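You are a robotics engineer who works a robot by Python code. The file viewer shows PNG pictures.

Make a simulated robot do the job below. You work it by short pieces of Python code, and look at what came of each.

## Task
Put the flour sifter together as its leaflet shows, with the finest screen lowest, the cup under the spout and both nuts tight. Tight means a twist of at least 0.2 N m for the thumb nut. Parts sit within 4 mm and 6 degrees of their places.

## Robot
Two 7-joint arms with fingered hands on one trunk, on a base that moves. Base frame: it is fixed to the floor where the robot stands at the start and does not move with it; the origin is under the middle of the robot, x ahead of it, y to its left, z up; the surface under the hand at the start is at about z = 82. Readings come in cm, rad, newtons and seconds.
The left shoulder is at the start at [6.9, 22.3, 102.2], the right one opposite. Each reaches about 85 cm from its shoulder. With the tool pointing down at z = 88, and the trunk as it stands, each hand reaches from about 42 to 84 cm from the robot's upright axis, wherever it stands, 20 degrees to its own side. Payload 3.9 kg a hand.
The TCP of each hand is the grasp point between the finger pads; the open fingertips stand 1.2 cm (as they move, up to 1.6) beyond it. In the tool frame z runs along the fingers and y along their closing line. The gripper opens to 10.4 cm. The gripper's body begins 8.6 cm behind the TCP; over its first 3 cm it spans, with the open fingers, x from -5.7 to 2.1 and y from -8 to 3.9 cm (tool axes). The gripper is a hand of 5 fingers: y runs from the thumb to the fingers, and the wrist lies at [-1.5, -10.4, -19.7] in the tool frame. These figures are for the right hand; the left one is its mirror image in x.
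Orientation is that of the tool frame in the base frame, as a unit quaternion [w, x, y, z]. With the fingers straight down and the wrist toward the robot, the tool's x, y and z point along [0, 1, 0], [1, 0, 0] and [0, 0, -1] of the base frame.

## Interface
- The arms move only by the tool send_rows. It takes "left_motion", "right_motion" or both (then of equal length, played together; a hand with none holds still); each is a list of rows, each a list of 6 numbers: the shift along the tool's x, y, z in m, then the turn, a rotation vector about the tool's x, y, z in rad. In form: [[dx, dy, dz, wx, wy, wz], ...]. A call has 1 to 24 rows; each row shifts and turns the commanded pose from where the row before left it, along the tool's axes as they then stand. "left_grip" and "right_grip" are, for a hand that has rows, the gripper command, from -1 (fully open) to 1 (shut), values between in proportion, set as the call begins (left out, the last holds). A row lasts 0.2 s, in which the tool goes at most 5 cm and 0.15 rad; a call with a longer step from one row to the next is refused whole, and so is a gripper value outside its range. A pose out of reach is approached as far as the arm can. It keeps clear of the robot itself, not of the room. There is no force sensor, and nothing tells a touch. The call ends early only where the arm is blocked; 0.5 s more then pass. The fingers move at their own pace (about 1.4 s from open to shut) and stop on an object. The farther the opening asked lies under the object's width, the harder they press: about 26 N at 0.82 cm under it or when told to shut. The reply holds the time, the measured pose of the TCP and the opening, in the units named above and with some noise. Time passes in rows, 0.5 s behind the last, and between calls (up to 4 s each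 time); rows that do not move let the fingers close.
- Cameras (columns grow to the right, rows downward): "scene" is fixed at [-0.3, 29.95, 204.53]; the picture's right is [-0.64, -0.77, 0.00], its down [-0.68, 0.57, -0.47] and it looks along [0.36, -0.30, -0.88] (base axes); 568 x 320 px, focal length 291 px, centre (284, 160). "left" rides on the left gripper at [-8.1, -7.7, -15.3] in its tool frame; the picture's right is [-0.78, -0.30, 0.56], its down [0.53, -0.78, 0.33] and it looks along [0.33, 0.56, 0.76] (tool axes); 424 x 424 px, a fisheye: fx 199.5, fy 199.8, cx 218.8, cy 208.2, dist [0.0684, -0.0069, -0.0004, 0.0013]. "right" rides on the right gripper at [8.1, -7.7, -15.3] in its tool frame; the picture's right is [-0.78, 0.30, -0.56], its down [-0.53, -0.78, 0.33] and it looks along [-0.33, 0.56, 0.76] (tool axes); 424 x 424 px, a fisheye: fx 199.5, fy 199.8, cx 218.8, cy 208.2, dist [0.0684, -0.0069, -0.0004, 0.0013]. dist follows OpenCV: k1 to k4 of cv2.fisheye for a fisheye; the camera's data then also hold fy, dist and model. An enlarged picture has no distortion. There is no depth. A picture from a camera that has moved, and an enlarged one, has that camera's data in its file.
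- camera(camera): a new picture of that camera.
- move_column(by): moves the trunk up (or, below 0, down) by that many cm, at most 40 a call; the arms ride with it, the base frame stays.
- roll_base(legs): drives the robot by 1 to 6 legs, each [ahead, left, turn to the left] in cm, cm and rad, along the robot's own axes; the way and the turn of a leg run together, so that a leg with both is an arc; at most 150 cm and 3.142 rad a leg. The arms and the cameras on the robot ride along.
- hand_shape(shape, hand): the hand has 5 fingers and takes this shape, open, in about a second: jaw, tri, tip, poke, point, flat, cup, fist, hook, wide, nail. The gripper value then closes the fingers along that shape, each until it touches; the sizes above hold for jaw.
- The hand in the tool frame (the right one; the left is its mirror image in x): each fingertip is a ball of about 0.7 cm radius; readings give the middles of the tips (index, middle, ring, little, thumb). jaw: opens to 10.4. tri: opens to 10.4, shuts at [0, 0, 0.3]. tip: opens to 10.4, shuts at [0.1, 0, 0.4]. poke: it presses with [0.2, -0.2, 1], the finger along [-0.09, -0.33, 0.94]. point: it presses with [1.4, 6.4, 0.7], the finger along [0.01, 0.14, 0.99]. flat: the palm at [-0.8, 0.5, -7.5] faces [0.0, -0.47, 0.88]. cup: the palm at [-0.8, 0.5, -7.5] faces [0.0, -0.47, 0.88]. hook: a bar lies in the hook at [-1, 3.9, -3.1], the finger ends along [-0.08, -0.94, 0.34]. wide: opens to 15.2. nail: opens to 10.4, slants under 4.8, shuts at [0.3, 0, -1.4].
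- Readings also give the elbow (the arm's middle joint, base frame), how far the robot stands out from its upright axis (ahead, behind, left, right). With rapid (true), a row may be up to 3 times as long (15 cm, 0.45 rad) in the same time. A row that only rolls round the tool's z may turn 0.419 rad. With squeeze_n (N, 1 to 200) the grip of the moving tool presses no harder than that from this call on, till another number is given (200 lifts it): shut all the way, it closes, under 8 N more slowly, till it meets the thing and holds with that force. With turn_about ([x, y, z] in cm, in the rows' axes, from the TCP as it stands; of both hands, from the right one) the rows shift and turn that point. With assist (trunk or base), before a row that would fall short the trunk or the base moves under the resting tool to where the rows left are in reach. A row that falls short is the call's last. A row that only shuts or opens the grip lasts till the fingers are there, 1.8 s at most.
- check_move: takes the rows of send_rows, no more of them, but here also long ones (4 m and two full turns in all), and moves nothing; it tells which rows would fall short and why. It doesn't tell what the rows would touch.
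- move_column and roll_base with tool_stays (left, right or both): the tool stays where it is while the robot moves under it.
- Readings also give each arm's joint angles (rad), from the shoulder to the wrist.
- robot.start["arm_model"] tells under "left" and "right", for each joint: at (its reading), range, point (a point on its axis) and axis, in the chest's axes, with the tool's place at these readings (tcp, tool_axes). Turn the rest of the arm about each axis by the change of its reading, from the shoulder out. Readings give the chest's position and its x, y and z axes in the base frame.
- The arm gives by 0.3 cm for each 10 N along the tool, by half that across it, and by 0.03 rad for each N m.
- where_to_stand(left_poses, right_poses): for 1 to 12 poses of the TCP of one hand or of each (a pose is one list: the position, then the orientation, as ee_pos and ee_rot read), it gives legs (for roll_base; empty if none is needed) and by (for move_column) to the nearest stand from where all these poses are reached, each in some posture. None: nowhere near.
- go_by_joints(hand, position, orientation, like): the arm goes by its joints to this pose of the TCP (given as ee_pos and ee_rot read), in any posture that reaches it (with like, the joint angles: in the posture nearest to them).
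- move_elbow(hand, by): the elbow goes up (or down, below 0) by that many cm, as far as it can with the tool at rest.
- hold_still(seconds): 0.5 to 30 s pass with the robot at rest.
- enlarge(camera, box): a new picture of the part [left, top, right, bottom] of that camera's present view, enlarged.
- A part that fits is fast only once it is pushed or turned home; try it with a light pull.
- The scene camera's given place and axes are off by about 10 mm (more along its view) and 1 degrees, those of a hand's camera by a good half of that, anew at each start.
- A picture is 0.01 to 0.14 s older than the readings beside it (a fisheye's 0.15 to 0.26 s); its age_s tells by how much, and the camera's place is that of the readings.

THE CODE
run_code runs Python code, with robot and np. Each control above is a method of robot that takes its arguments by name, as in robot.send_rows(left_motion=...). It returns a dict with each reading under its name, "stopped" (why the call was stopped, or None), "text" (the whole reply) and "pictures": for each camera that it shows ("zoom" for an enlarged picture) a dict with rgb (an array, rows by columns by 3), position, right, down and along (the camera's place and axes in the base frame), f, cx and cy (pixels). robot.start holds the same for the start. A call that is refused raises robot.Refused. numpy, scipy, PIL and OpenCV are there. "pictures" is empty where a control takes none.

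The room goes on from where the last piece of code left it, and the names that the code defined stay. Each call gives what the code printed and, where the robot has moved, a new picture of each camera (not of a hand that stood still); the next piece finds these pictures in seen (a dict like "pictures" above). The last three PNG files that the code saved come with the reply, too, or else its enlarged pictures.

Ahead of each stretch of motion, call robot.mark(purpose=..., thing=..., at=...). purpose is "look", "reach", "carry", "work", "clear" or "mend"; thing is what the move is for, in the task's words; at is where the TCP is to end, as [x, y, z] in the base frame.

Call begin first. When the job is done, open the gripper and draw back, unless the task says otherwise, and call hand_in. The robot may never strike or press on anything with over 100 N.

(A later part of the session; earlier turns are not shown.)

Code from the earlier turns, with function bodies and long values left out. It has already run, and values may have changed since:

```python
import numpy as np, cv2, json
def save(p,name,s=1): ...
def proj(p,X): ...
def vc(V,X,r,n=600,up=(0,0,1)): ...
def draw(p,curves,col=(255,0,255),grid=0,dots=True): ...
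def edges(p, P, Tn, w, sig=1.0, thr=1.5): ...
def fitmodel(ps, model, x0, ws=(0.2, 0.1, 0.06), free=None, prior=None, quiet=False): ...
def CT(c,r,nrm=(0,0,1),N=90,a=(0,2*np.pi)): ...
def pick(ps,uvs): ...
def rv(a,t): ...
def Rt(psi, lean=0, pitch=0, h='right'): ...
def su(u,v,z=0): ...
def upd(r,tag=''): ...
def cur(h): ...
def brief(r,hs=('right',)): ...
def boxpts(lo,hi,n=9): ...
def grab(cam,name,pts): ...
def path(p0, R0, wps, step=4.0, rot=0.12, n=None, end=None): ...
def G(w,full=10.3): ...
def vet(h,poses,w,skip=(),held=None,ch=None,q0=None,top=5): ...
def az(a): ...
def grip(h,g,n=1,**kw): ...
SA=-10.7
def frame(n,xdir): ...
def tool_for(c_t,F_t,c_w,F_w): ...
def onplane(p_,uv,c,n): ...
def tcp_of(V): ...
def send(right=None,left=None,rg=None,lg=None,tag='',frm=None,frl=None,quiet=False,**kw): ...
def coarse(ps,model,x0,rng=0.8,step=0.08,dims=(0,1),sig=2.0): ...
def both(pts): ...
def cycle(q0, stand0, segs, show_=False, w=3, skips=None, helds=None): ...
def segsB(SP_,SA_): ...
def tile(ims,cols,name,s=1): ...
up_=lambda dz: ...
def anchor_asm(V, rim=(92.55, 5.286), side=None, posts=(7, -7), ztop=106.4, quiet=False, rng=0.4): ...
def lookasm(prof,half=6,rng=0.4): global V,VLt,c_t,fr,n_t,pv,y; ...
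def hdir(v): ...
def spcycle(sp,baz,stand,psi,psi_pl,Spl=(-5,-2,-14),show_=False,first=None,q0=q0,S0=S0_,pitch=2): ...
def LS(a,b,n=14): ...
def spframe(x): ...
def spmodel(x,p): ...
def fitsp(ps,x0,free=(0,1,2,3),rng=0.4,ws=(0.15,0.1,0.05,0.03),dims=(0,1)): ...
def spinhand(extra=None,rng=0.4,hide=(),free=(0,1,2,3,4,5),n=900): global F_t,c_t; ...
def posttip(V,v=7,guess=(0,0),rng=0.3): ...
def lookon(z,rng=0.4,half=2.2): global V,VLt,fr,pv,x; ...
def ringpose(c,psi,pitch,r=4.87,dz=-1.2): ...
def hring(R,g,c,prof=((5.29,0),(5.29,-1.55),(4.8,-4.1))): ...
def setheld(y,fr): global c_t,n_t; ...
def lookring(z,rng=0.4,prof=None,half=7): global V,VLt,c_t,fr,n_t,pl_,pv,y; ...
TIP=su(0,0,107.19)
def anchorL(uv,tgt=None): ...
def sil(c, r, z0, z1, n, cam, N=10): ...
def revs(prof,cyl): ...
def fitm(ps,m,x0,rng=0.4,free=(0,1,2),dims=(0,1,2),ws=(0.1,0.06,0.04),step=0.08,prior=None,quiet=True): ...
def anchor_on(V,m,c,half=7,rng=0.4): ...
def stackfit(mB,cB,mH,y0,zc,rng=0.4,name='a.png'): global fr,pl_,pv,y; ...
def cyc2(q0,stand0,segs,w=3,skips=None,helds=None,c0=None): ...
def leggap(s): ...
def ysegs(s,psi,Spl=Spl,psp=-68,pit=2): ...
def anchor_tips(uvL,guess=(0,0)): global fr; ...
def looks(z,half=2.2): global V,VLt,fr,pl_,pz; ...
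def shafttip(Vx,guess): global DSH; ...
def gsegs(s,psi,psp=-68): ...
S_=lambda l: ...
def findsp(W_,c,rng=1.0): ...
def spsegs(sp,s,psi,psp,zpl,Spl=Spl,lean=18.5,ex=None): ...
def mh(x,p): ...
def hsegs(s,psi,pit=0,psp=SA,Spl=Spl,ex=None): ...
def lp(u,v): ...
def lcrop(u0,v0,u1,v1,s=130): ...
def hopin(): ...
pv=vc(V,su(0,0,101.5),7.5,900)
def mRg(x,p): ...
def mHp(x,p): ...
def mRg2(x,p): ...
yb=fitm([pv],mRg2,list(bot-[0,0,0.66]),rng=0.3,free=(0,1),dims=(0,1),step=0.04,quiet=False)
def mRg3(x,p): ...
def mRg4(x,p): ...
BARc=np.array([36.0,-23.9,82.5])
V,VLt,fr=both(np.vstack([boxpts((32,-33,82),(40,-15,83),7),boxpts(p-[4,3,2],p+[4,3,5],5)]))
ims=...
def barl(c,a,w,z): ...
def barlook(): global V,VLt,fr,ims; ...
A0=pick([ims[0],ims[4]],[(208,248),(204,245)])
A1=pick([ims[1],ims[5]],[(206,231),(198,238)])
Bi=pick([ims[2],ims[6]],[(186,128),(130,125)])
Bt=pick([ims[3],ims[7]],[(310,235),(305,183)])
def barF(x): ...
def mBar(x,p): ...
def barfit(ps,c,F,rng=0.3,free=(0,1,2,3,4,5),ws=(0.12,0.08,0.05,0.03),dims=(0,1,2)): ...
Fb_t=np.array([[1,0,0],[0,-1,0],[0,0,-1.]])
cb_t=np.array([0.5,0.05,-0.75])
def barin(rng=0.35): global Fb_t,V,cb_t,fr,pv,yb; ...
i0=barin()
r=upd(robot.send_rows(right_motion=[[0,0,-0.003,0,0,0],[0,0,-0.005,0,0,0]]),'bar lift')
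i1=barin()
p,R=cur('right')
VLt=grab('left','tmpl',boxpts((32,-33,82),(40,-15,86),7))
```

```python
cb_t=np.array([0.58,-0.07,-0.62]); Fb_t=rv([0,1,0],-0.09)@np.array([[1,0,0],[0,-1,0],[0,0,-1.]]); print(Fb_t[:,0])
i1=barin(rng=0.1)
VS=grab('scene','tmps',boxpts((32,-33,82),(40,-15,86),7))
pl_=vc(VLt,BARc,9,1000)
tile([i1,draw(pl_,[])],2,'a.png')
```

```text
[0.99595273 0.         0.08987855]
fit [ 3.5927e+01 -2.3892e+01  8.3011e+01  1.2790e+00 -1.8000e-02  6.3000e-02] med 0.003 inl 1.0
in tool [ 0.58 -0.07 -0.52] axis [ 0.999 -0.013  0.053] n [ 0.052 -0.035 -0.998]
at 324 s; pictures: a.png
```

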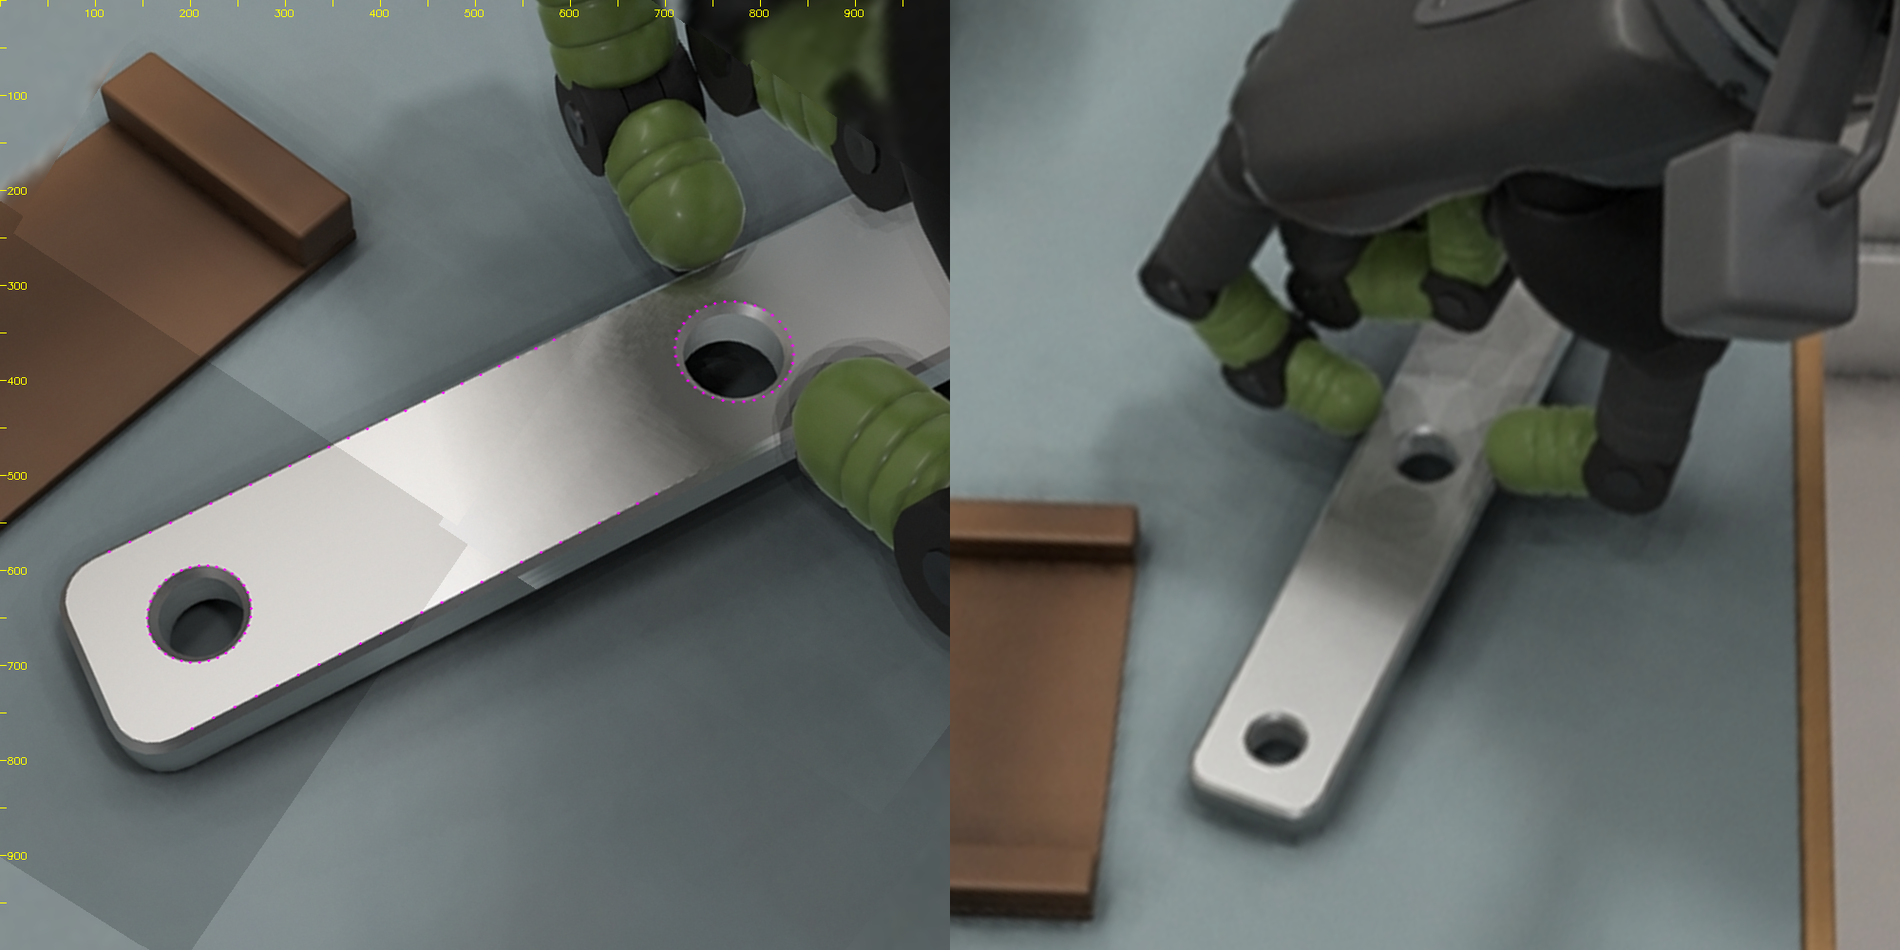

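```python
r=upd(robot.send_rows(right_motion=[[0,0,-0.004,0,0,0],[0,0,-0.004,0,0,0]]),'bar lift2'); brief(r); print(r['right_fingertips'])
def barin2():
    global cb_t,Fb_t,V,fr,pv,yb
    p,R=cur('right'); c=p+R@cb_t; F=R@Fb_t
    V=grab('right','tmp',np.array([c+F[:,0]*t+F[:,1]*w+[0,0,h] for t in np.linspace(-2,8.5,12) for w in (-2,0,2) for h in (-1.5,0,1)])); fr=tcp_of(V); c=fr[0]+fr[1]@cb_t
    pv=vc(V,c+F[:,0]*3.5,5.5,1000); best=None
    for da in (-0.06,-0.03,0,0.03,0.06,0.09,0.12):
        F=fr[1]@rv([0,1,0],-da)@Fb_t; n=F[:,2]; x0=np.r_[c,np.arctan2(F[1,0],F[0,0]),n[0]/n[2],n[1]/n[2]]
        x=fitmodel([pv],mBar,x0,(0.2,0.12,0.08,0.05,0.03),quiet=True)
        P=np.concatenate([a for a,b in mBar(x,pv)]); T=np.concatenate([b for a,b in mBar(x,pv)]); m,nn,ok=edges(pv,P,T,0.08)
        s=(ok&(abs(np.einsum('ij,ij->i',proj(pv,P)-m,nn))<1.5)).mean()
        if best is None or s>best[0]: best=(s,x)
    yb=best[1]; cb_t=(yb[:3]-fr[0])@fr[1]; Fb_t=fr[1].T@barF(yb); print('score %.2f'%best[0],'in tool',np.round(cb_t,2),'axis',np.round(Fb_t[:,0],3),'n',np.round(Fb_t[:,2],3))
    return draw(pv,[a for a,b in mBar(yb,pv)],grid=50)
i1=barin2(); VLt=grab('left','tmpl',boxpts((32,-33,82),(40,-15,86),7)); tile([i1,vc(VLt,BARc,9,1000)],2,'a.png')
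```

```text
t 325.6 stopped None base [-5.38, -1.68, -0.241] chest [-6.35, -1.42, 115.91]
  right [35.76, -24.35, 83.42] [0.001, 0.807, 0.591, 0.0] w 1.92 q [0.87, 0.65, -1.14, 2.08, 0.41, -1.58, 1.23] elb [7.49, -47.0, 98.18] sw 64
[[0.44, 1.72, -1.3], [-0.89, -0.17, -5.93], [-2.5, -0.44, -6.51], [-3.68, -0.7, -7.0], [0.3, -1.89, -1.4]]
score 0.88 in tool [ 0.6  -0.08 -0.51] axis [ 0.994 -0.009  0.11 ] n [ 0.11  -0.029 -0.993]
at 326 s; pictures: scene, right, a.png
```

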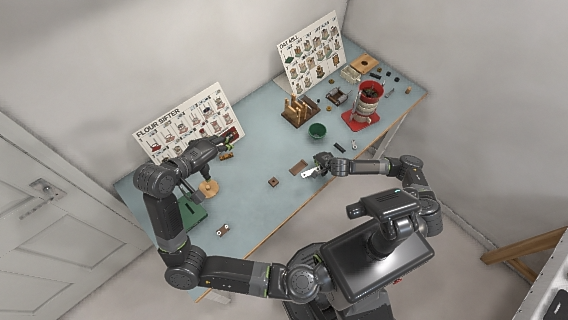

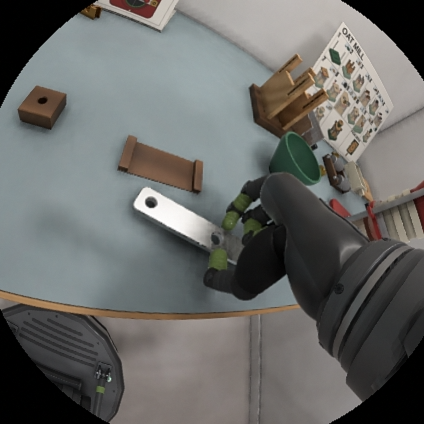

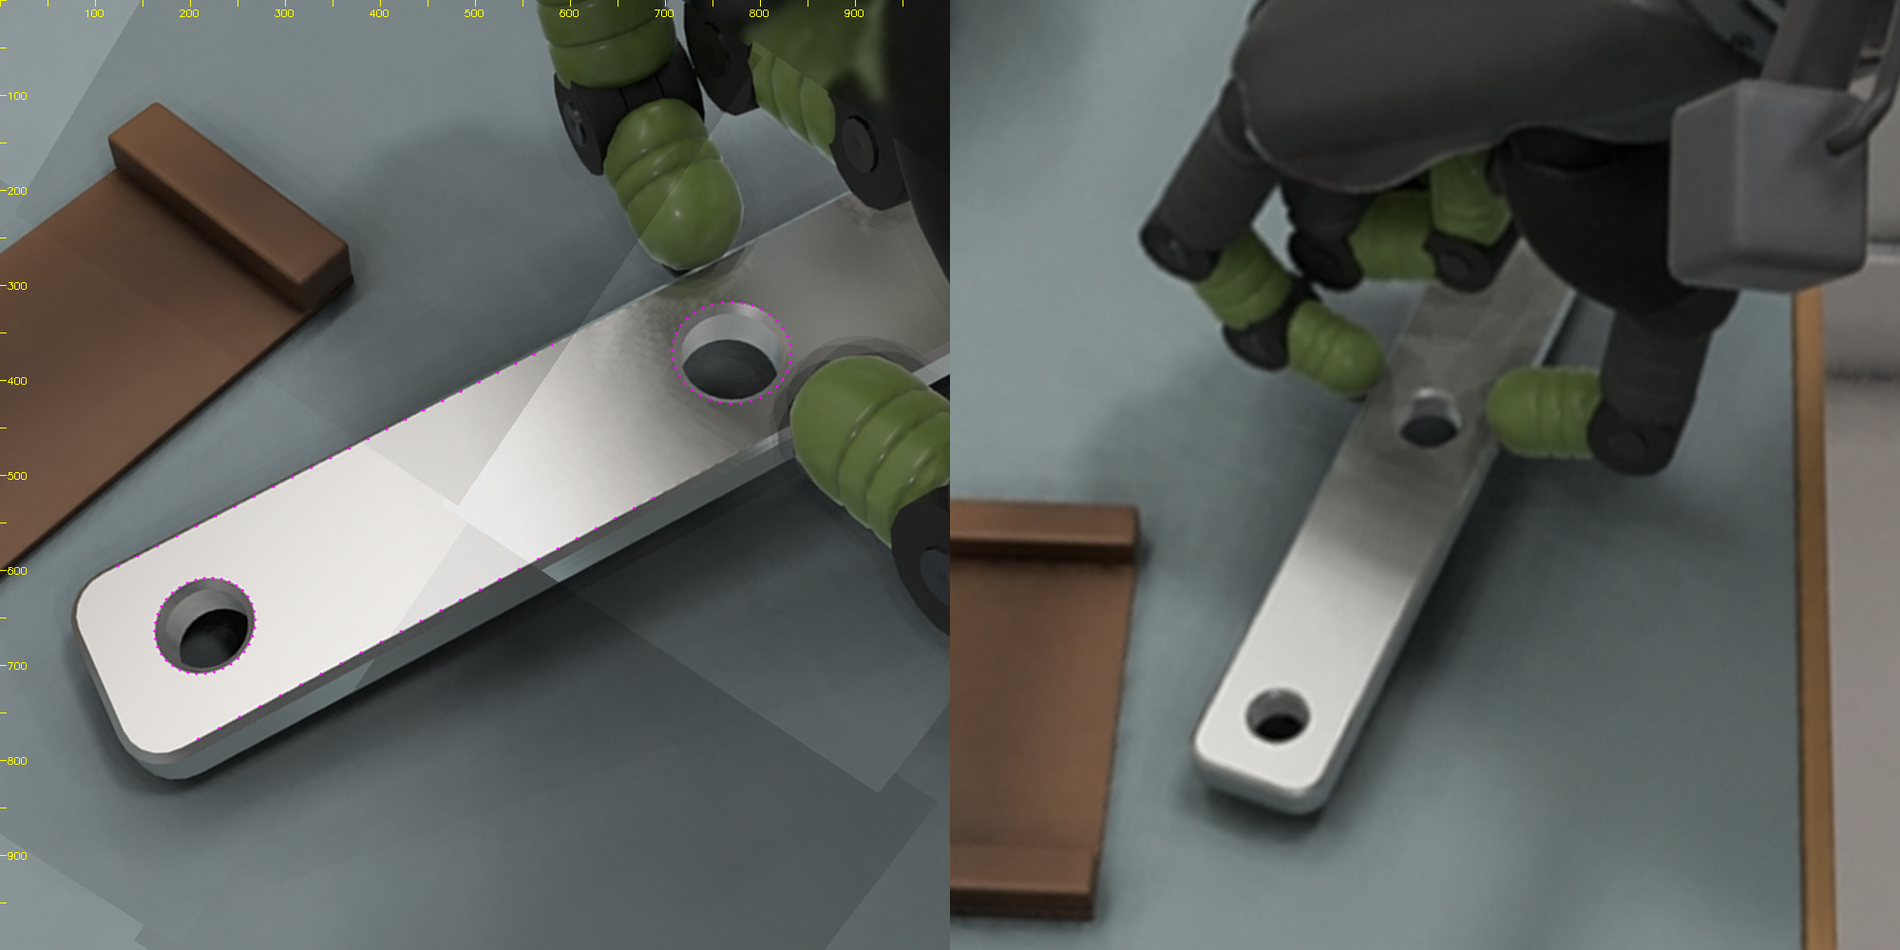

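```python
c=fr[0]+fr[1]@cb_t
C=[c,fr[0]+fr[1]@[0.3,1.75,-1.2],fr[0]+fr[1]@[0.3,-1.85,-1.2]]
ims=[vc(W,c_,1.3,600) for W in (V,VLt) for c_ in C]; tile([draw(i,[],grid=50) for i in ims],3,'a.png')
```

```text
at 326 s; pictures: a.png
```

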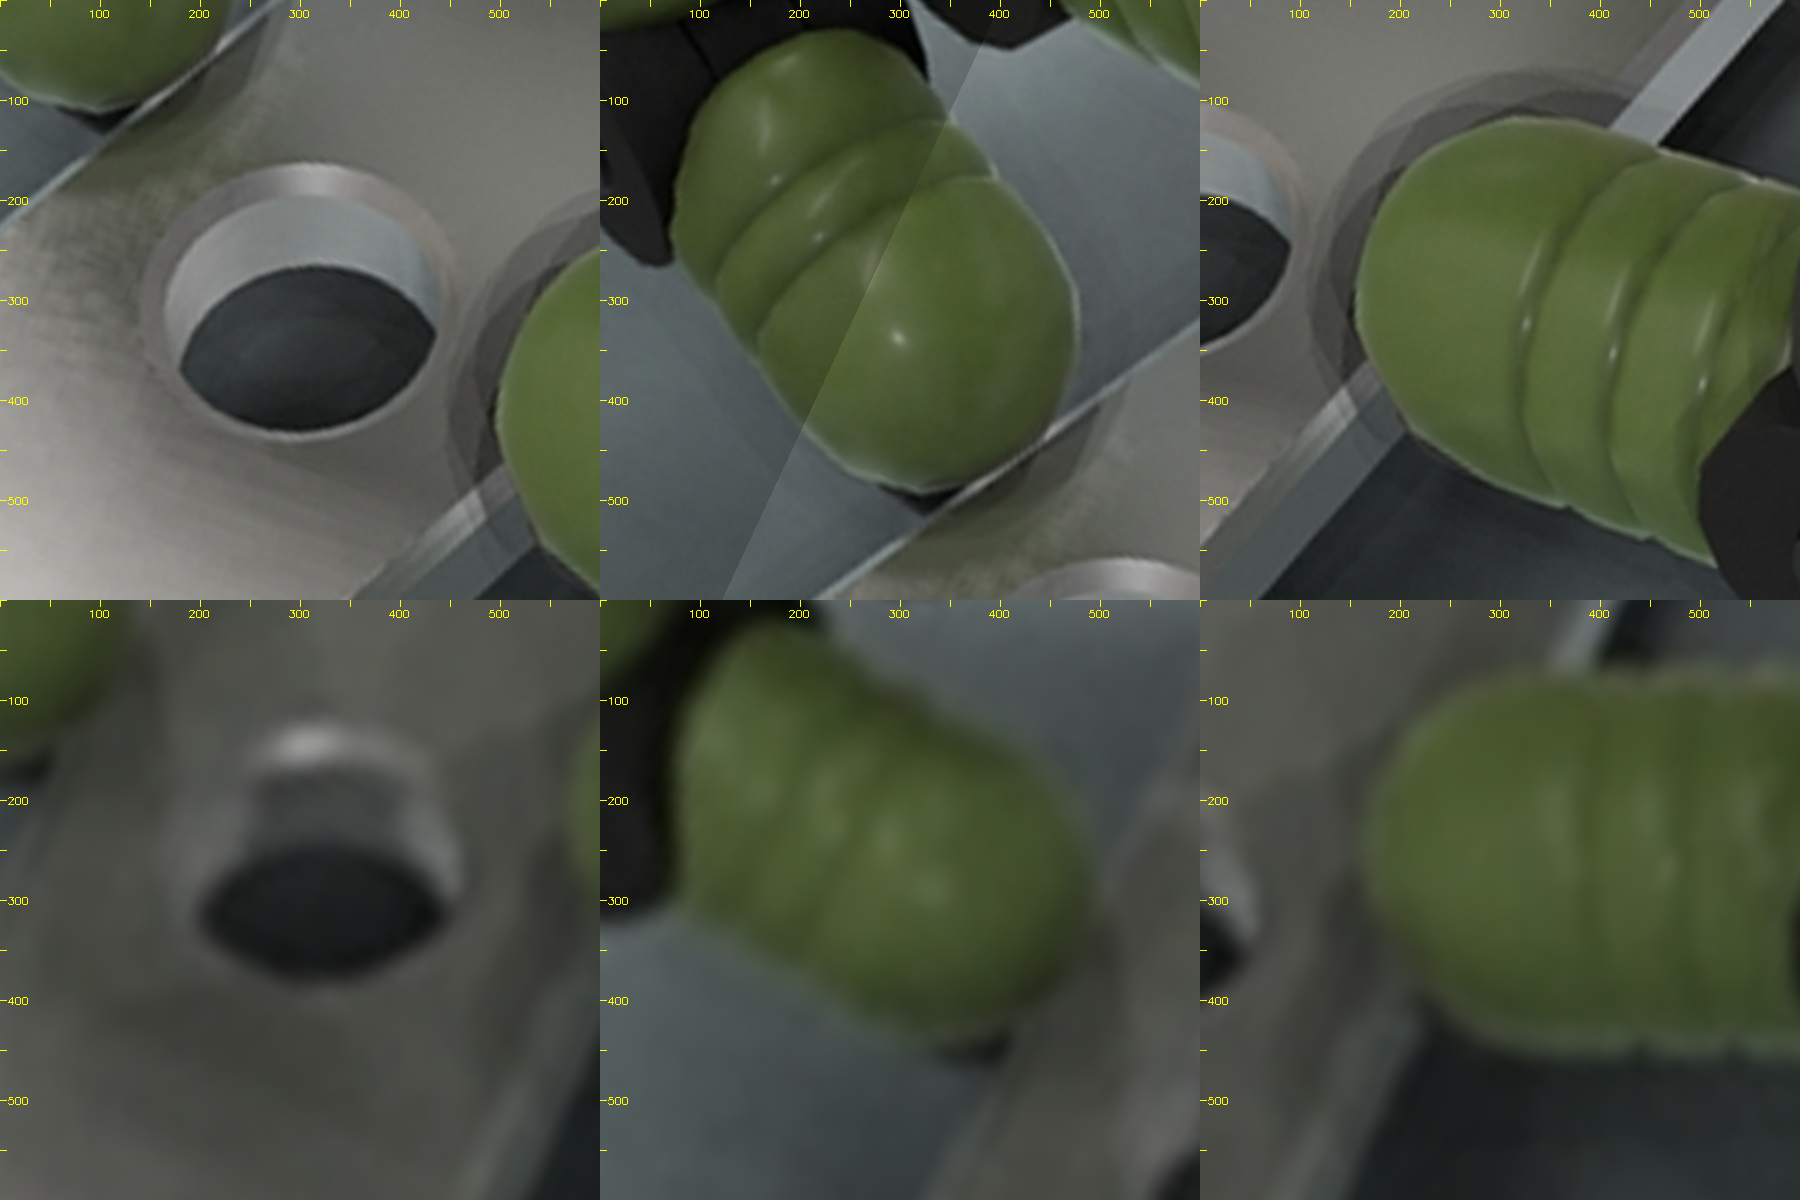

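```python
X=onplane(ims[3],(316,252),c,np.array(ims[3]['along'])); dL=c-X; print(dL)
def shp(p_): q=dict(p_); q['position']=np.array(p_['position'])+dL; return q
Bi=pick([ims[1],shp(ims[4])],[(322,335),(330,285)]); Bt=pick([ims[2],shp(ims[5])],[(335,300),(345,255)]); Nn=pick([ims[1],shp(ims[4])],[(330,515),(400,462)])
Fw=fr[1]@Fb_t
for X in (Bi,Bt,Nn): print(np.round((X-fr[0])@fr[1],2),'in bar',np.round((X-c)@Fw,2))
for p_,uv,w in ((ims[1],(322,335),-1.8),(ims[2],(335,300),1.8),(ims[1],(330,515),-1.3)):
    X=onplane(p_,uv,c+Fw[:,1]*w,Fw[:,1]); print('by plane',np.round((X-c)@Fw,2))
```

```text
[ 0.05407417  0.15988999 -0.13993672]
[ 37.64 -24.81  84.24] [0. 0.]
[ 34.13 -23.76  84.39] [0.01 0.01]
[ 37.28 -24.34  83.68] [0.02 0.02]
[ 0.18  1.74 -0.89] in bar [-0.47 -1.83  0.28]
[ 0.12 -1.91 -1.04] in bar [-0.51  1.82  0.53]
[ 0.52  1.26 -0.33] in bar [-0.07 -1.33 -0.22]
by plane [-0.45 -1.8   0.33]
by plane [-0.53  1.8   0.51]
by plane [-0.05 -1.3  -0.13]
at 326 s; pictures: none, as the robot has not moved
```

```python
robot.mark(purpose='mend',thing='bar',at=[35.9,-24.0,81.7])
r=upd(robot.send_rows(right_motion=[[0,0,0.006,0,0,0],[0,0,0.005,0,0,0],[0,0,0.004,0,0,0]]),'bar back')
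r=upd(robot.send_rows(right_motion=[[0,0,0,0,0,0],[0,0,0,0,0,0],[0.002,0,0,0,0,0],[0.0022,0,0.001,0,0,0]],right_grip=G(3.3)),'bar shift'); brief(r); print(r['right_fingertips'])
Fb_t=np.array([[1,0,0],[0,-1,0],[0,0,-1.]]); cb_t=np.array([0.18,-0.07,-0.64])
i1=barin(0.2); save(i1,'a.png')
```

```text
t 328.6 stopped None base [-5.38, -1.68, -0.241] chest [-6.35, -1.4, 115.91]
  right [35.83, -23.92, 81.75] [0.001, 0.807, 0.591, -0.001] w 3.37 q [0.85, 0.64, -1.15, 2.05, 0.37, -1.55, 1.24] elb [7.63, -46.41, 97.0] sw 64
[[0.22, 2.38, -1.43], [-0.86, -0.42, -4.67], [-2.52, -0.72, -5.43], [-3.58, -0.8, -6.23], [0.25, -2.44, -1.36]]
fit [ 3.5940e+01 -2.3937e+01  8.2556e+01  1.2760e+00 -1.5000e-02  4.0000e-03] med 0.003 inl 0.95
in tool [ 0.16  0.03 -0.74] axis [ 1.    -0.013 -0.004] n [-0.004 -0.012 -1.   ]
at 329 s; pictures: scene, right, a.png
```

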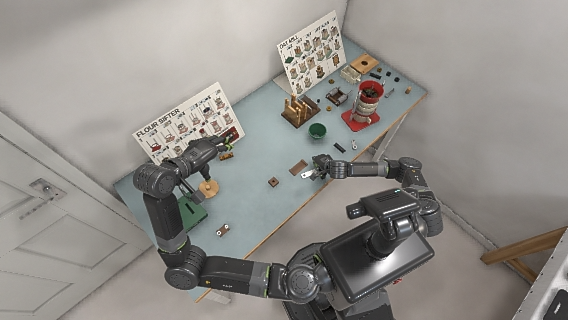

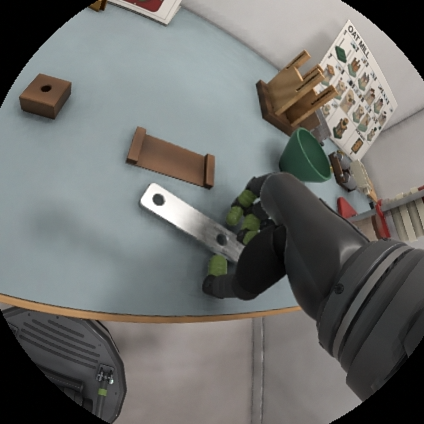

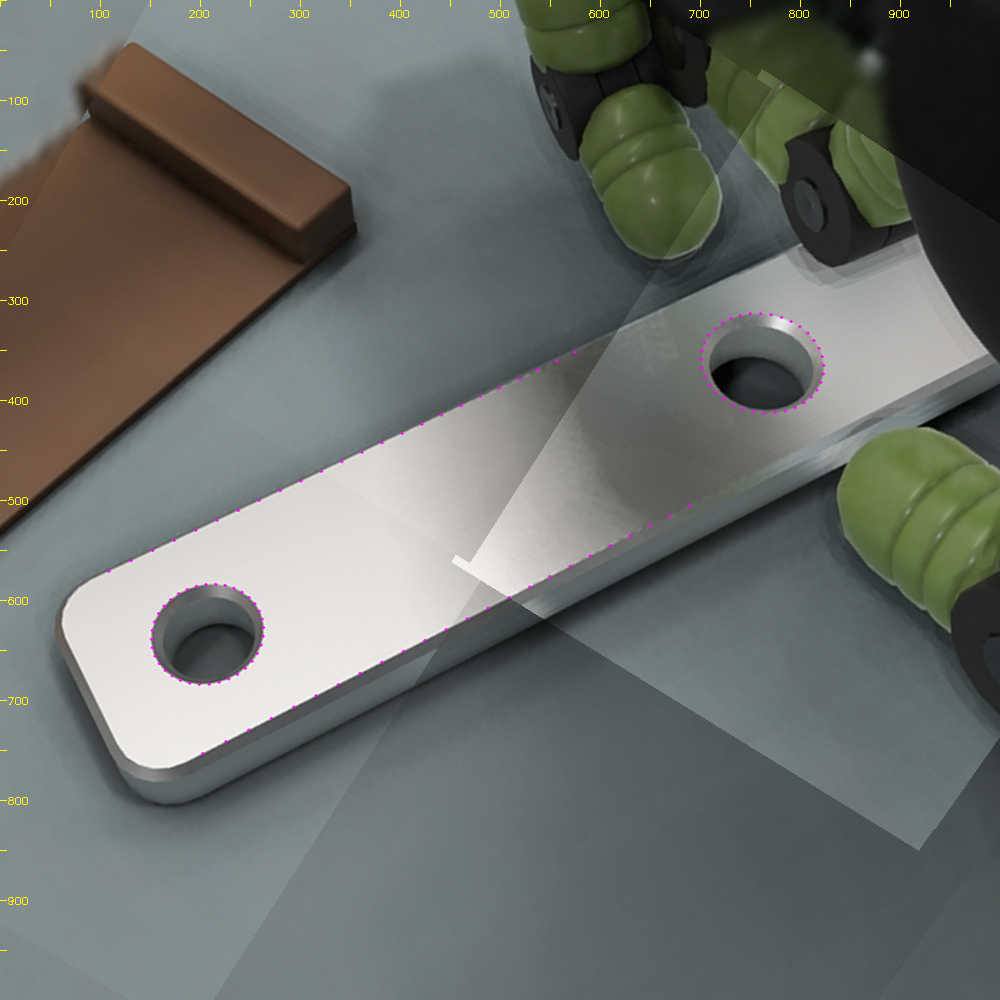

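```python
r=grip('right',1,squeeze_n=14)
robot.mark(purpose='carry',thing='bar',at=[44.4,-62.7,103.5])
r=upd(robot.send_rows(right_motion=[[0,0,-0.003,0,0,0],[0,0,-0.006,0,0,0],[0,0,-0.007,0,0,0]]),'bar lift'); brief(r); print(r['right_fingertips'])
i1=barin2(); save(i1,'a.png')
```

```text
grip t 330.2 None w 2.05 [[0.19, 1.65, -1.26], [-0.87, -0.43, -5.31], [-2.44, -0.74, -5.97], [-3.52, -0.68, -6.7], [0.18, -1.83, -1.46]]
t 331.2 stopped None base [-5.38, -1.68, -0.241] chest [-6.34, -1.41, 115.91]
  right [35.83, -24.06, 83.24] [0.001, 0.807, 0.591, 0.0] w 2.02 q [0.87, 0.64, -1.13, 2.07, 0.4, -1.58, 1.23] elb [7.47, -46.38, 98.06] sw 63
[[0.19, 1.65, -1.26], [-0.89, -0.21, -5.85], [-2.51, -0.48, -6.5], [-3.65, -0.55, -7.07], [0.24, -1.79, -1.36]]
score 0.87 in tool [ 0.16 -0.04 -0.64] axis [1.    0.002 0.027] n [ 0.027 -0.031 -0.999]
at 331 s; pictures: scene, right, a.png
```

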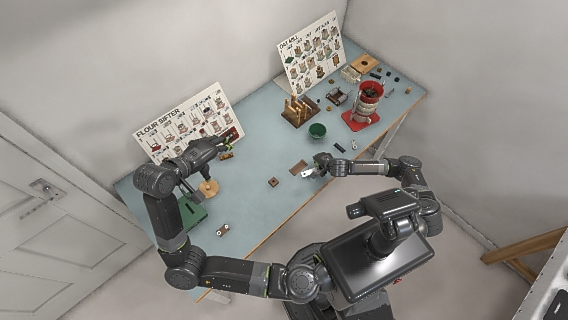

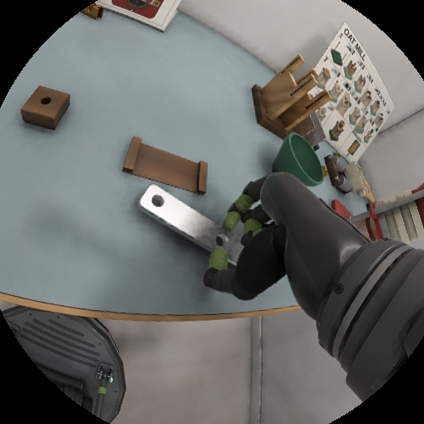

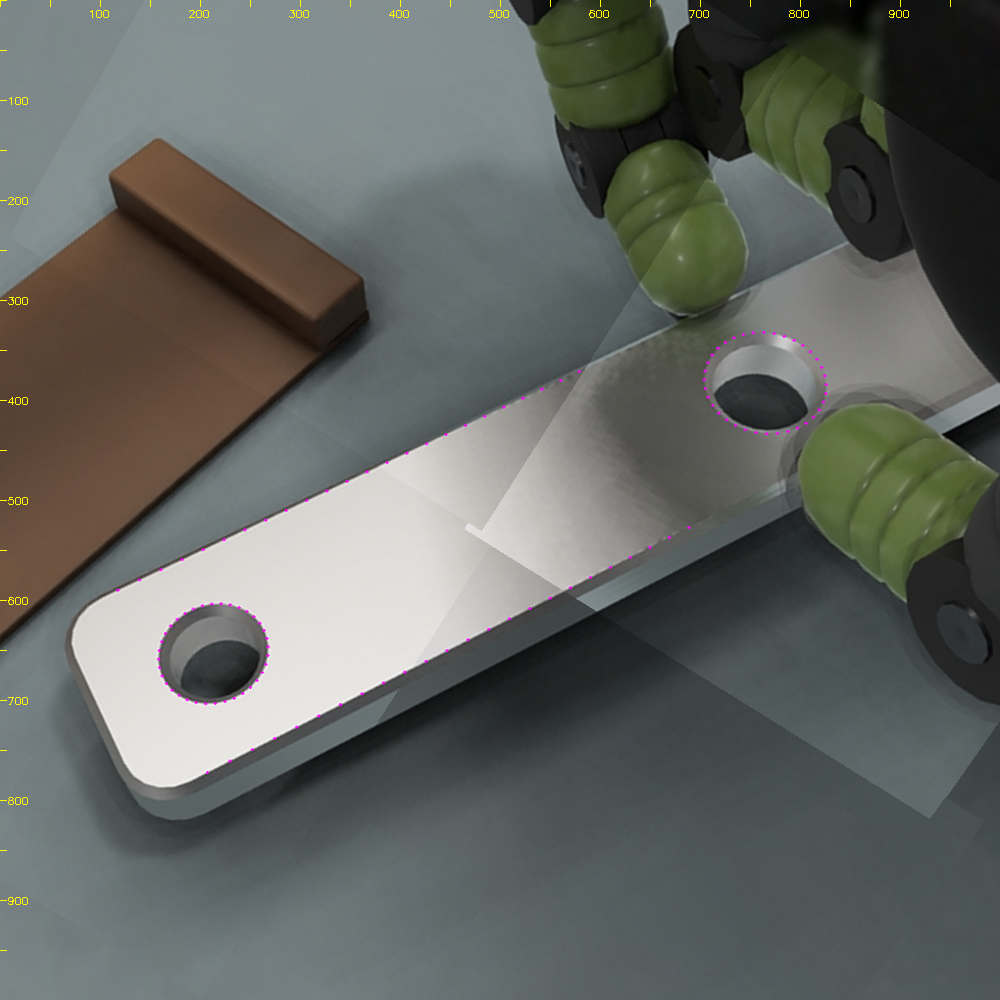

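```python
r=upd(robot.send_rows(right_motion=[[0,0,-0.008,0,0,0],[0,0,-0.009,0,0,0],[0,0,-0.008,0,0,0]]),'bar lift'); brief(r); print(r['right_fingertips'])
i1=barin2(); save(i1,'a.png')
```

```text
t 332.2 stopped None base [-5.38, -1.68, -0.241] chest [-6.34, -1.4, 115.91]
  right [35.87, -23.9, 85.74] [0.001, 0.807, 0.591, -0.001] w 2.02 q [0.9, 0.63, -1.1, 2.1, 0.44, -1.65, 1.22] elb [8.73, -46.34, 98.41] sw 63
[[0.19, 1.65, -1.26], [-0.87, -0.24, -5.87], [-2.53, -0.49, -6.52], [-3.62, -0.47, -7.08], [0.24, -1.79, -1.36]]
score 0.98 in tool [ 0.16 -0.04 -0.64] axis [1.    0.001 0.031] n [ 0.031 -0.028 -0.999]
at 332 s; pictures: scene, right, a.png
```

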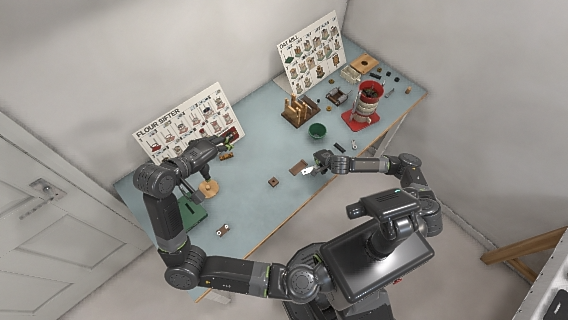

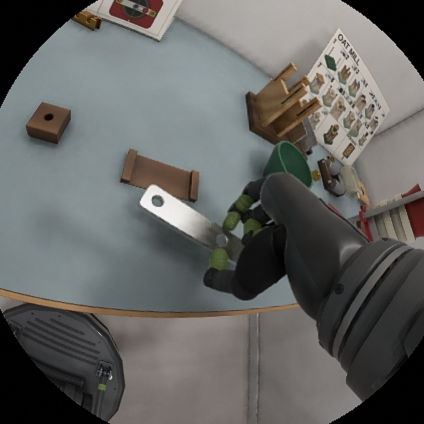

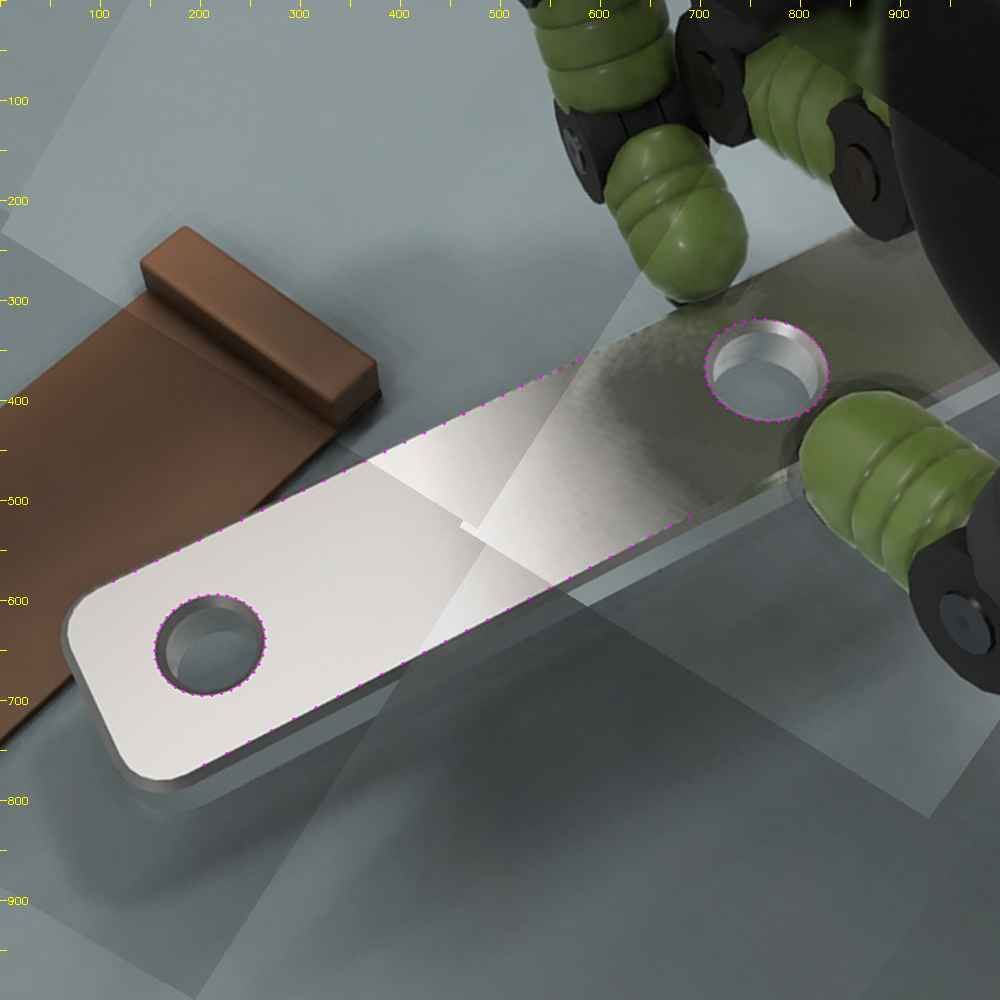

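```python
Fw=frame([0,0,1],az(SA+90))
HB=np.array([np.r_[cb_t+Fb_t@[t,w,-0.35],0.4] for t in np.linspace(-8,8,17) for w in (-0.9,0.9)])
p,R=cur('right'); pe,Re=tool_for(cb_t,Fb_t,su(0,0,109.0),Fw)
ps=path(p,R,[(p+[1,-2,8],R),(np.array([39.5,-36,106.5]),Rt(-14,1,0)),(pe+[-1.5,11,1.6],Re),(pe+[0,1,0.8],Re),(pe,Re)],step=3.5)
vet('right',ps,2,held=HB,skip=('table',))
```

```text
rows 18 margin 0.22 (row 5 j6) dq 0.16 q [1.51, 0.8, -0.7, 0.86, 1.07, -1.47, -0.16] sw 46 elb [10.0, -51.0, 115.0] [(0.7, 'shaft', 'index', 17), (1.9, 'postL', 'held', 17), (1.9, 'postR', 'held', 17), (3.7, 'hopper', 'index', 17), (6.3, 'sp1', 'index', 17)]
at 332 s; pictures: none, as the robot has not moved
```

```python
r=send(right=ps,tag='bar over'); print(r['right_fingertips'])
i1=barin2()
V,VLt,fr=both(boxpts(su(-2.5,-9,103),su(2.5,9,110)))
pr_=vc(V,su(0,3.5,107.5),6,1000); pl_=vc(VLt,su(0,0,107),5,1000)
tile([draw(pr_,[TIP,su(0,7,106.4)],grid=50),draw(pl_,[TIP,su(0,7,106.4),su(0,-7,106.4)],grid=50)],2,'a.png')
```

```text
t 336.4 stopped None base [-5.38, -1.68, -0.241] chest [-6.38, -1.47, 116.15]
  right [44.33, -62.96, 108.17] [-0.022, 0.771, 0.636, 0.004] w 1.97 q [1.49, 0.8, -0.67, 0.88, 1.05, -1.48, -0.15] elb [9.79, -51.72, 114.24] sw 45
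  err right [-0.09 -0.27 -0.19] [ 0.21  0.01 -0.31]
[[0.25, 1.74, -1.29], [-0.87, -0.24, -5.87], [-2.47, -0.54, -6.46], [-3.62, -0.47, -7.08], [0.11, -1.9, -1.4]]
score 0.97 in tool [ 0.2  -0.03 -0.6 ] axis [0.988 0.017 0.157] n [ 0.157 -0.023 -0.987]
at 336 s; pictures: scene, right, a.png
```

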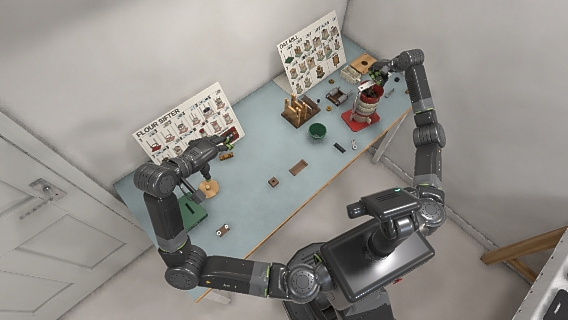

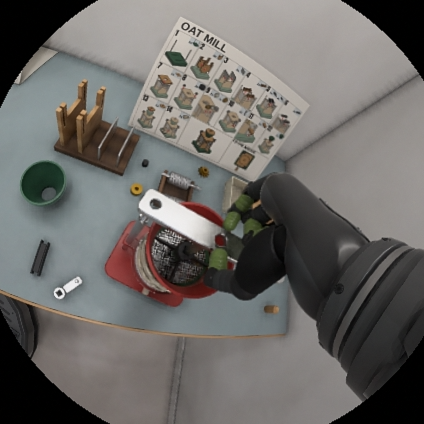

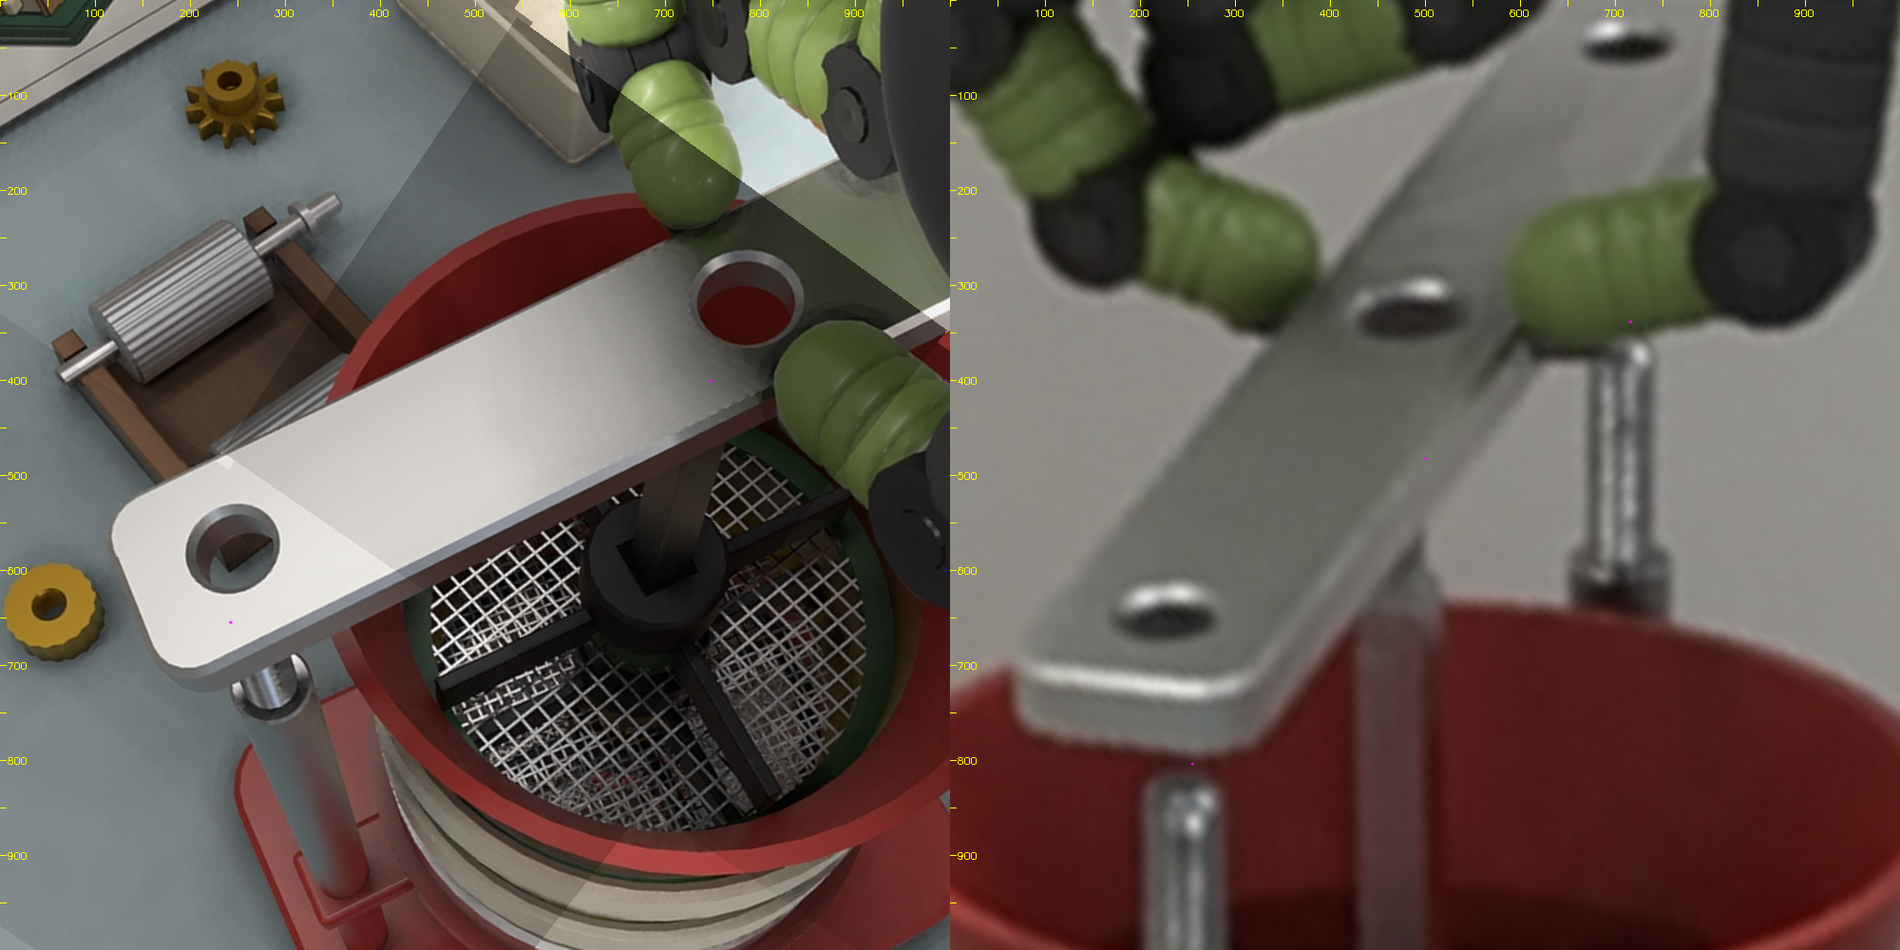

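```python
c=fr[0]+fr[1]@cb_t; F=fr[1]@Fb_t
PLt=su(0,7,106.4)+[-0.05,-0.13,0]
ims=[vc(V,PLt-[0,0,2.7],1.2,480),vc(V,c+7*F[:,0],1.2,480),vc(V,c,1.2,480),vc(V,su(0,0,100.9),2,480),
     vc(VLt,PLt,1.2,480),vc(VLt,su(0,-7,106.4),1.2,480),vc(VLt,su(0,0,105),1.5,480),vc(VLt,PLt-[0,0,2.7],1.2,480),
     vc(VLt,c+7*F[:,0],1.2,480),vc(VLt,c,1.2,480),vc(VLt,c-7*F[:,0],1.2,480),vc(VLt,su(0,-7,103.7),1.2,480)]
tile([draw(i,[],grid=50) for i in ims],4,'a.png')
```

```text
at 336 s; pictures: a.png
```

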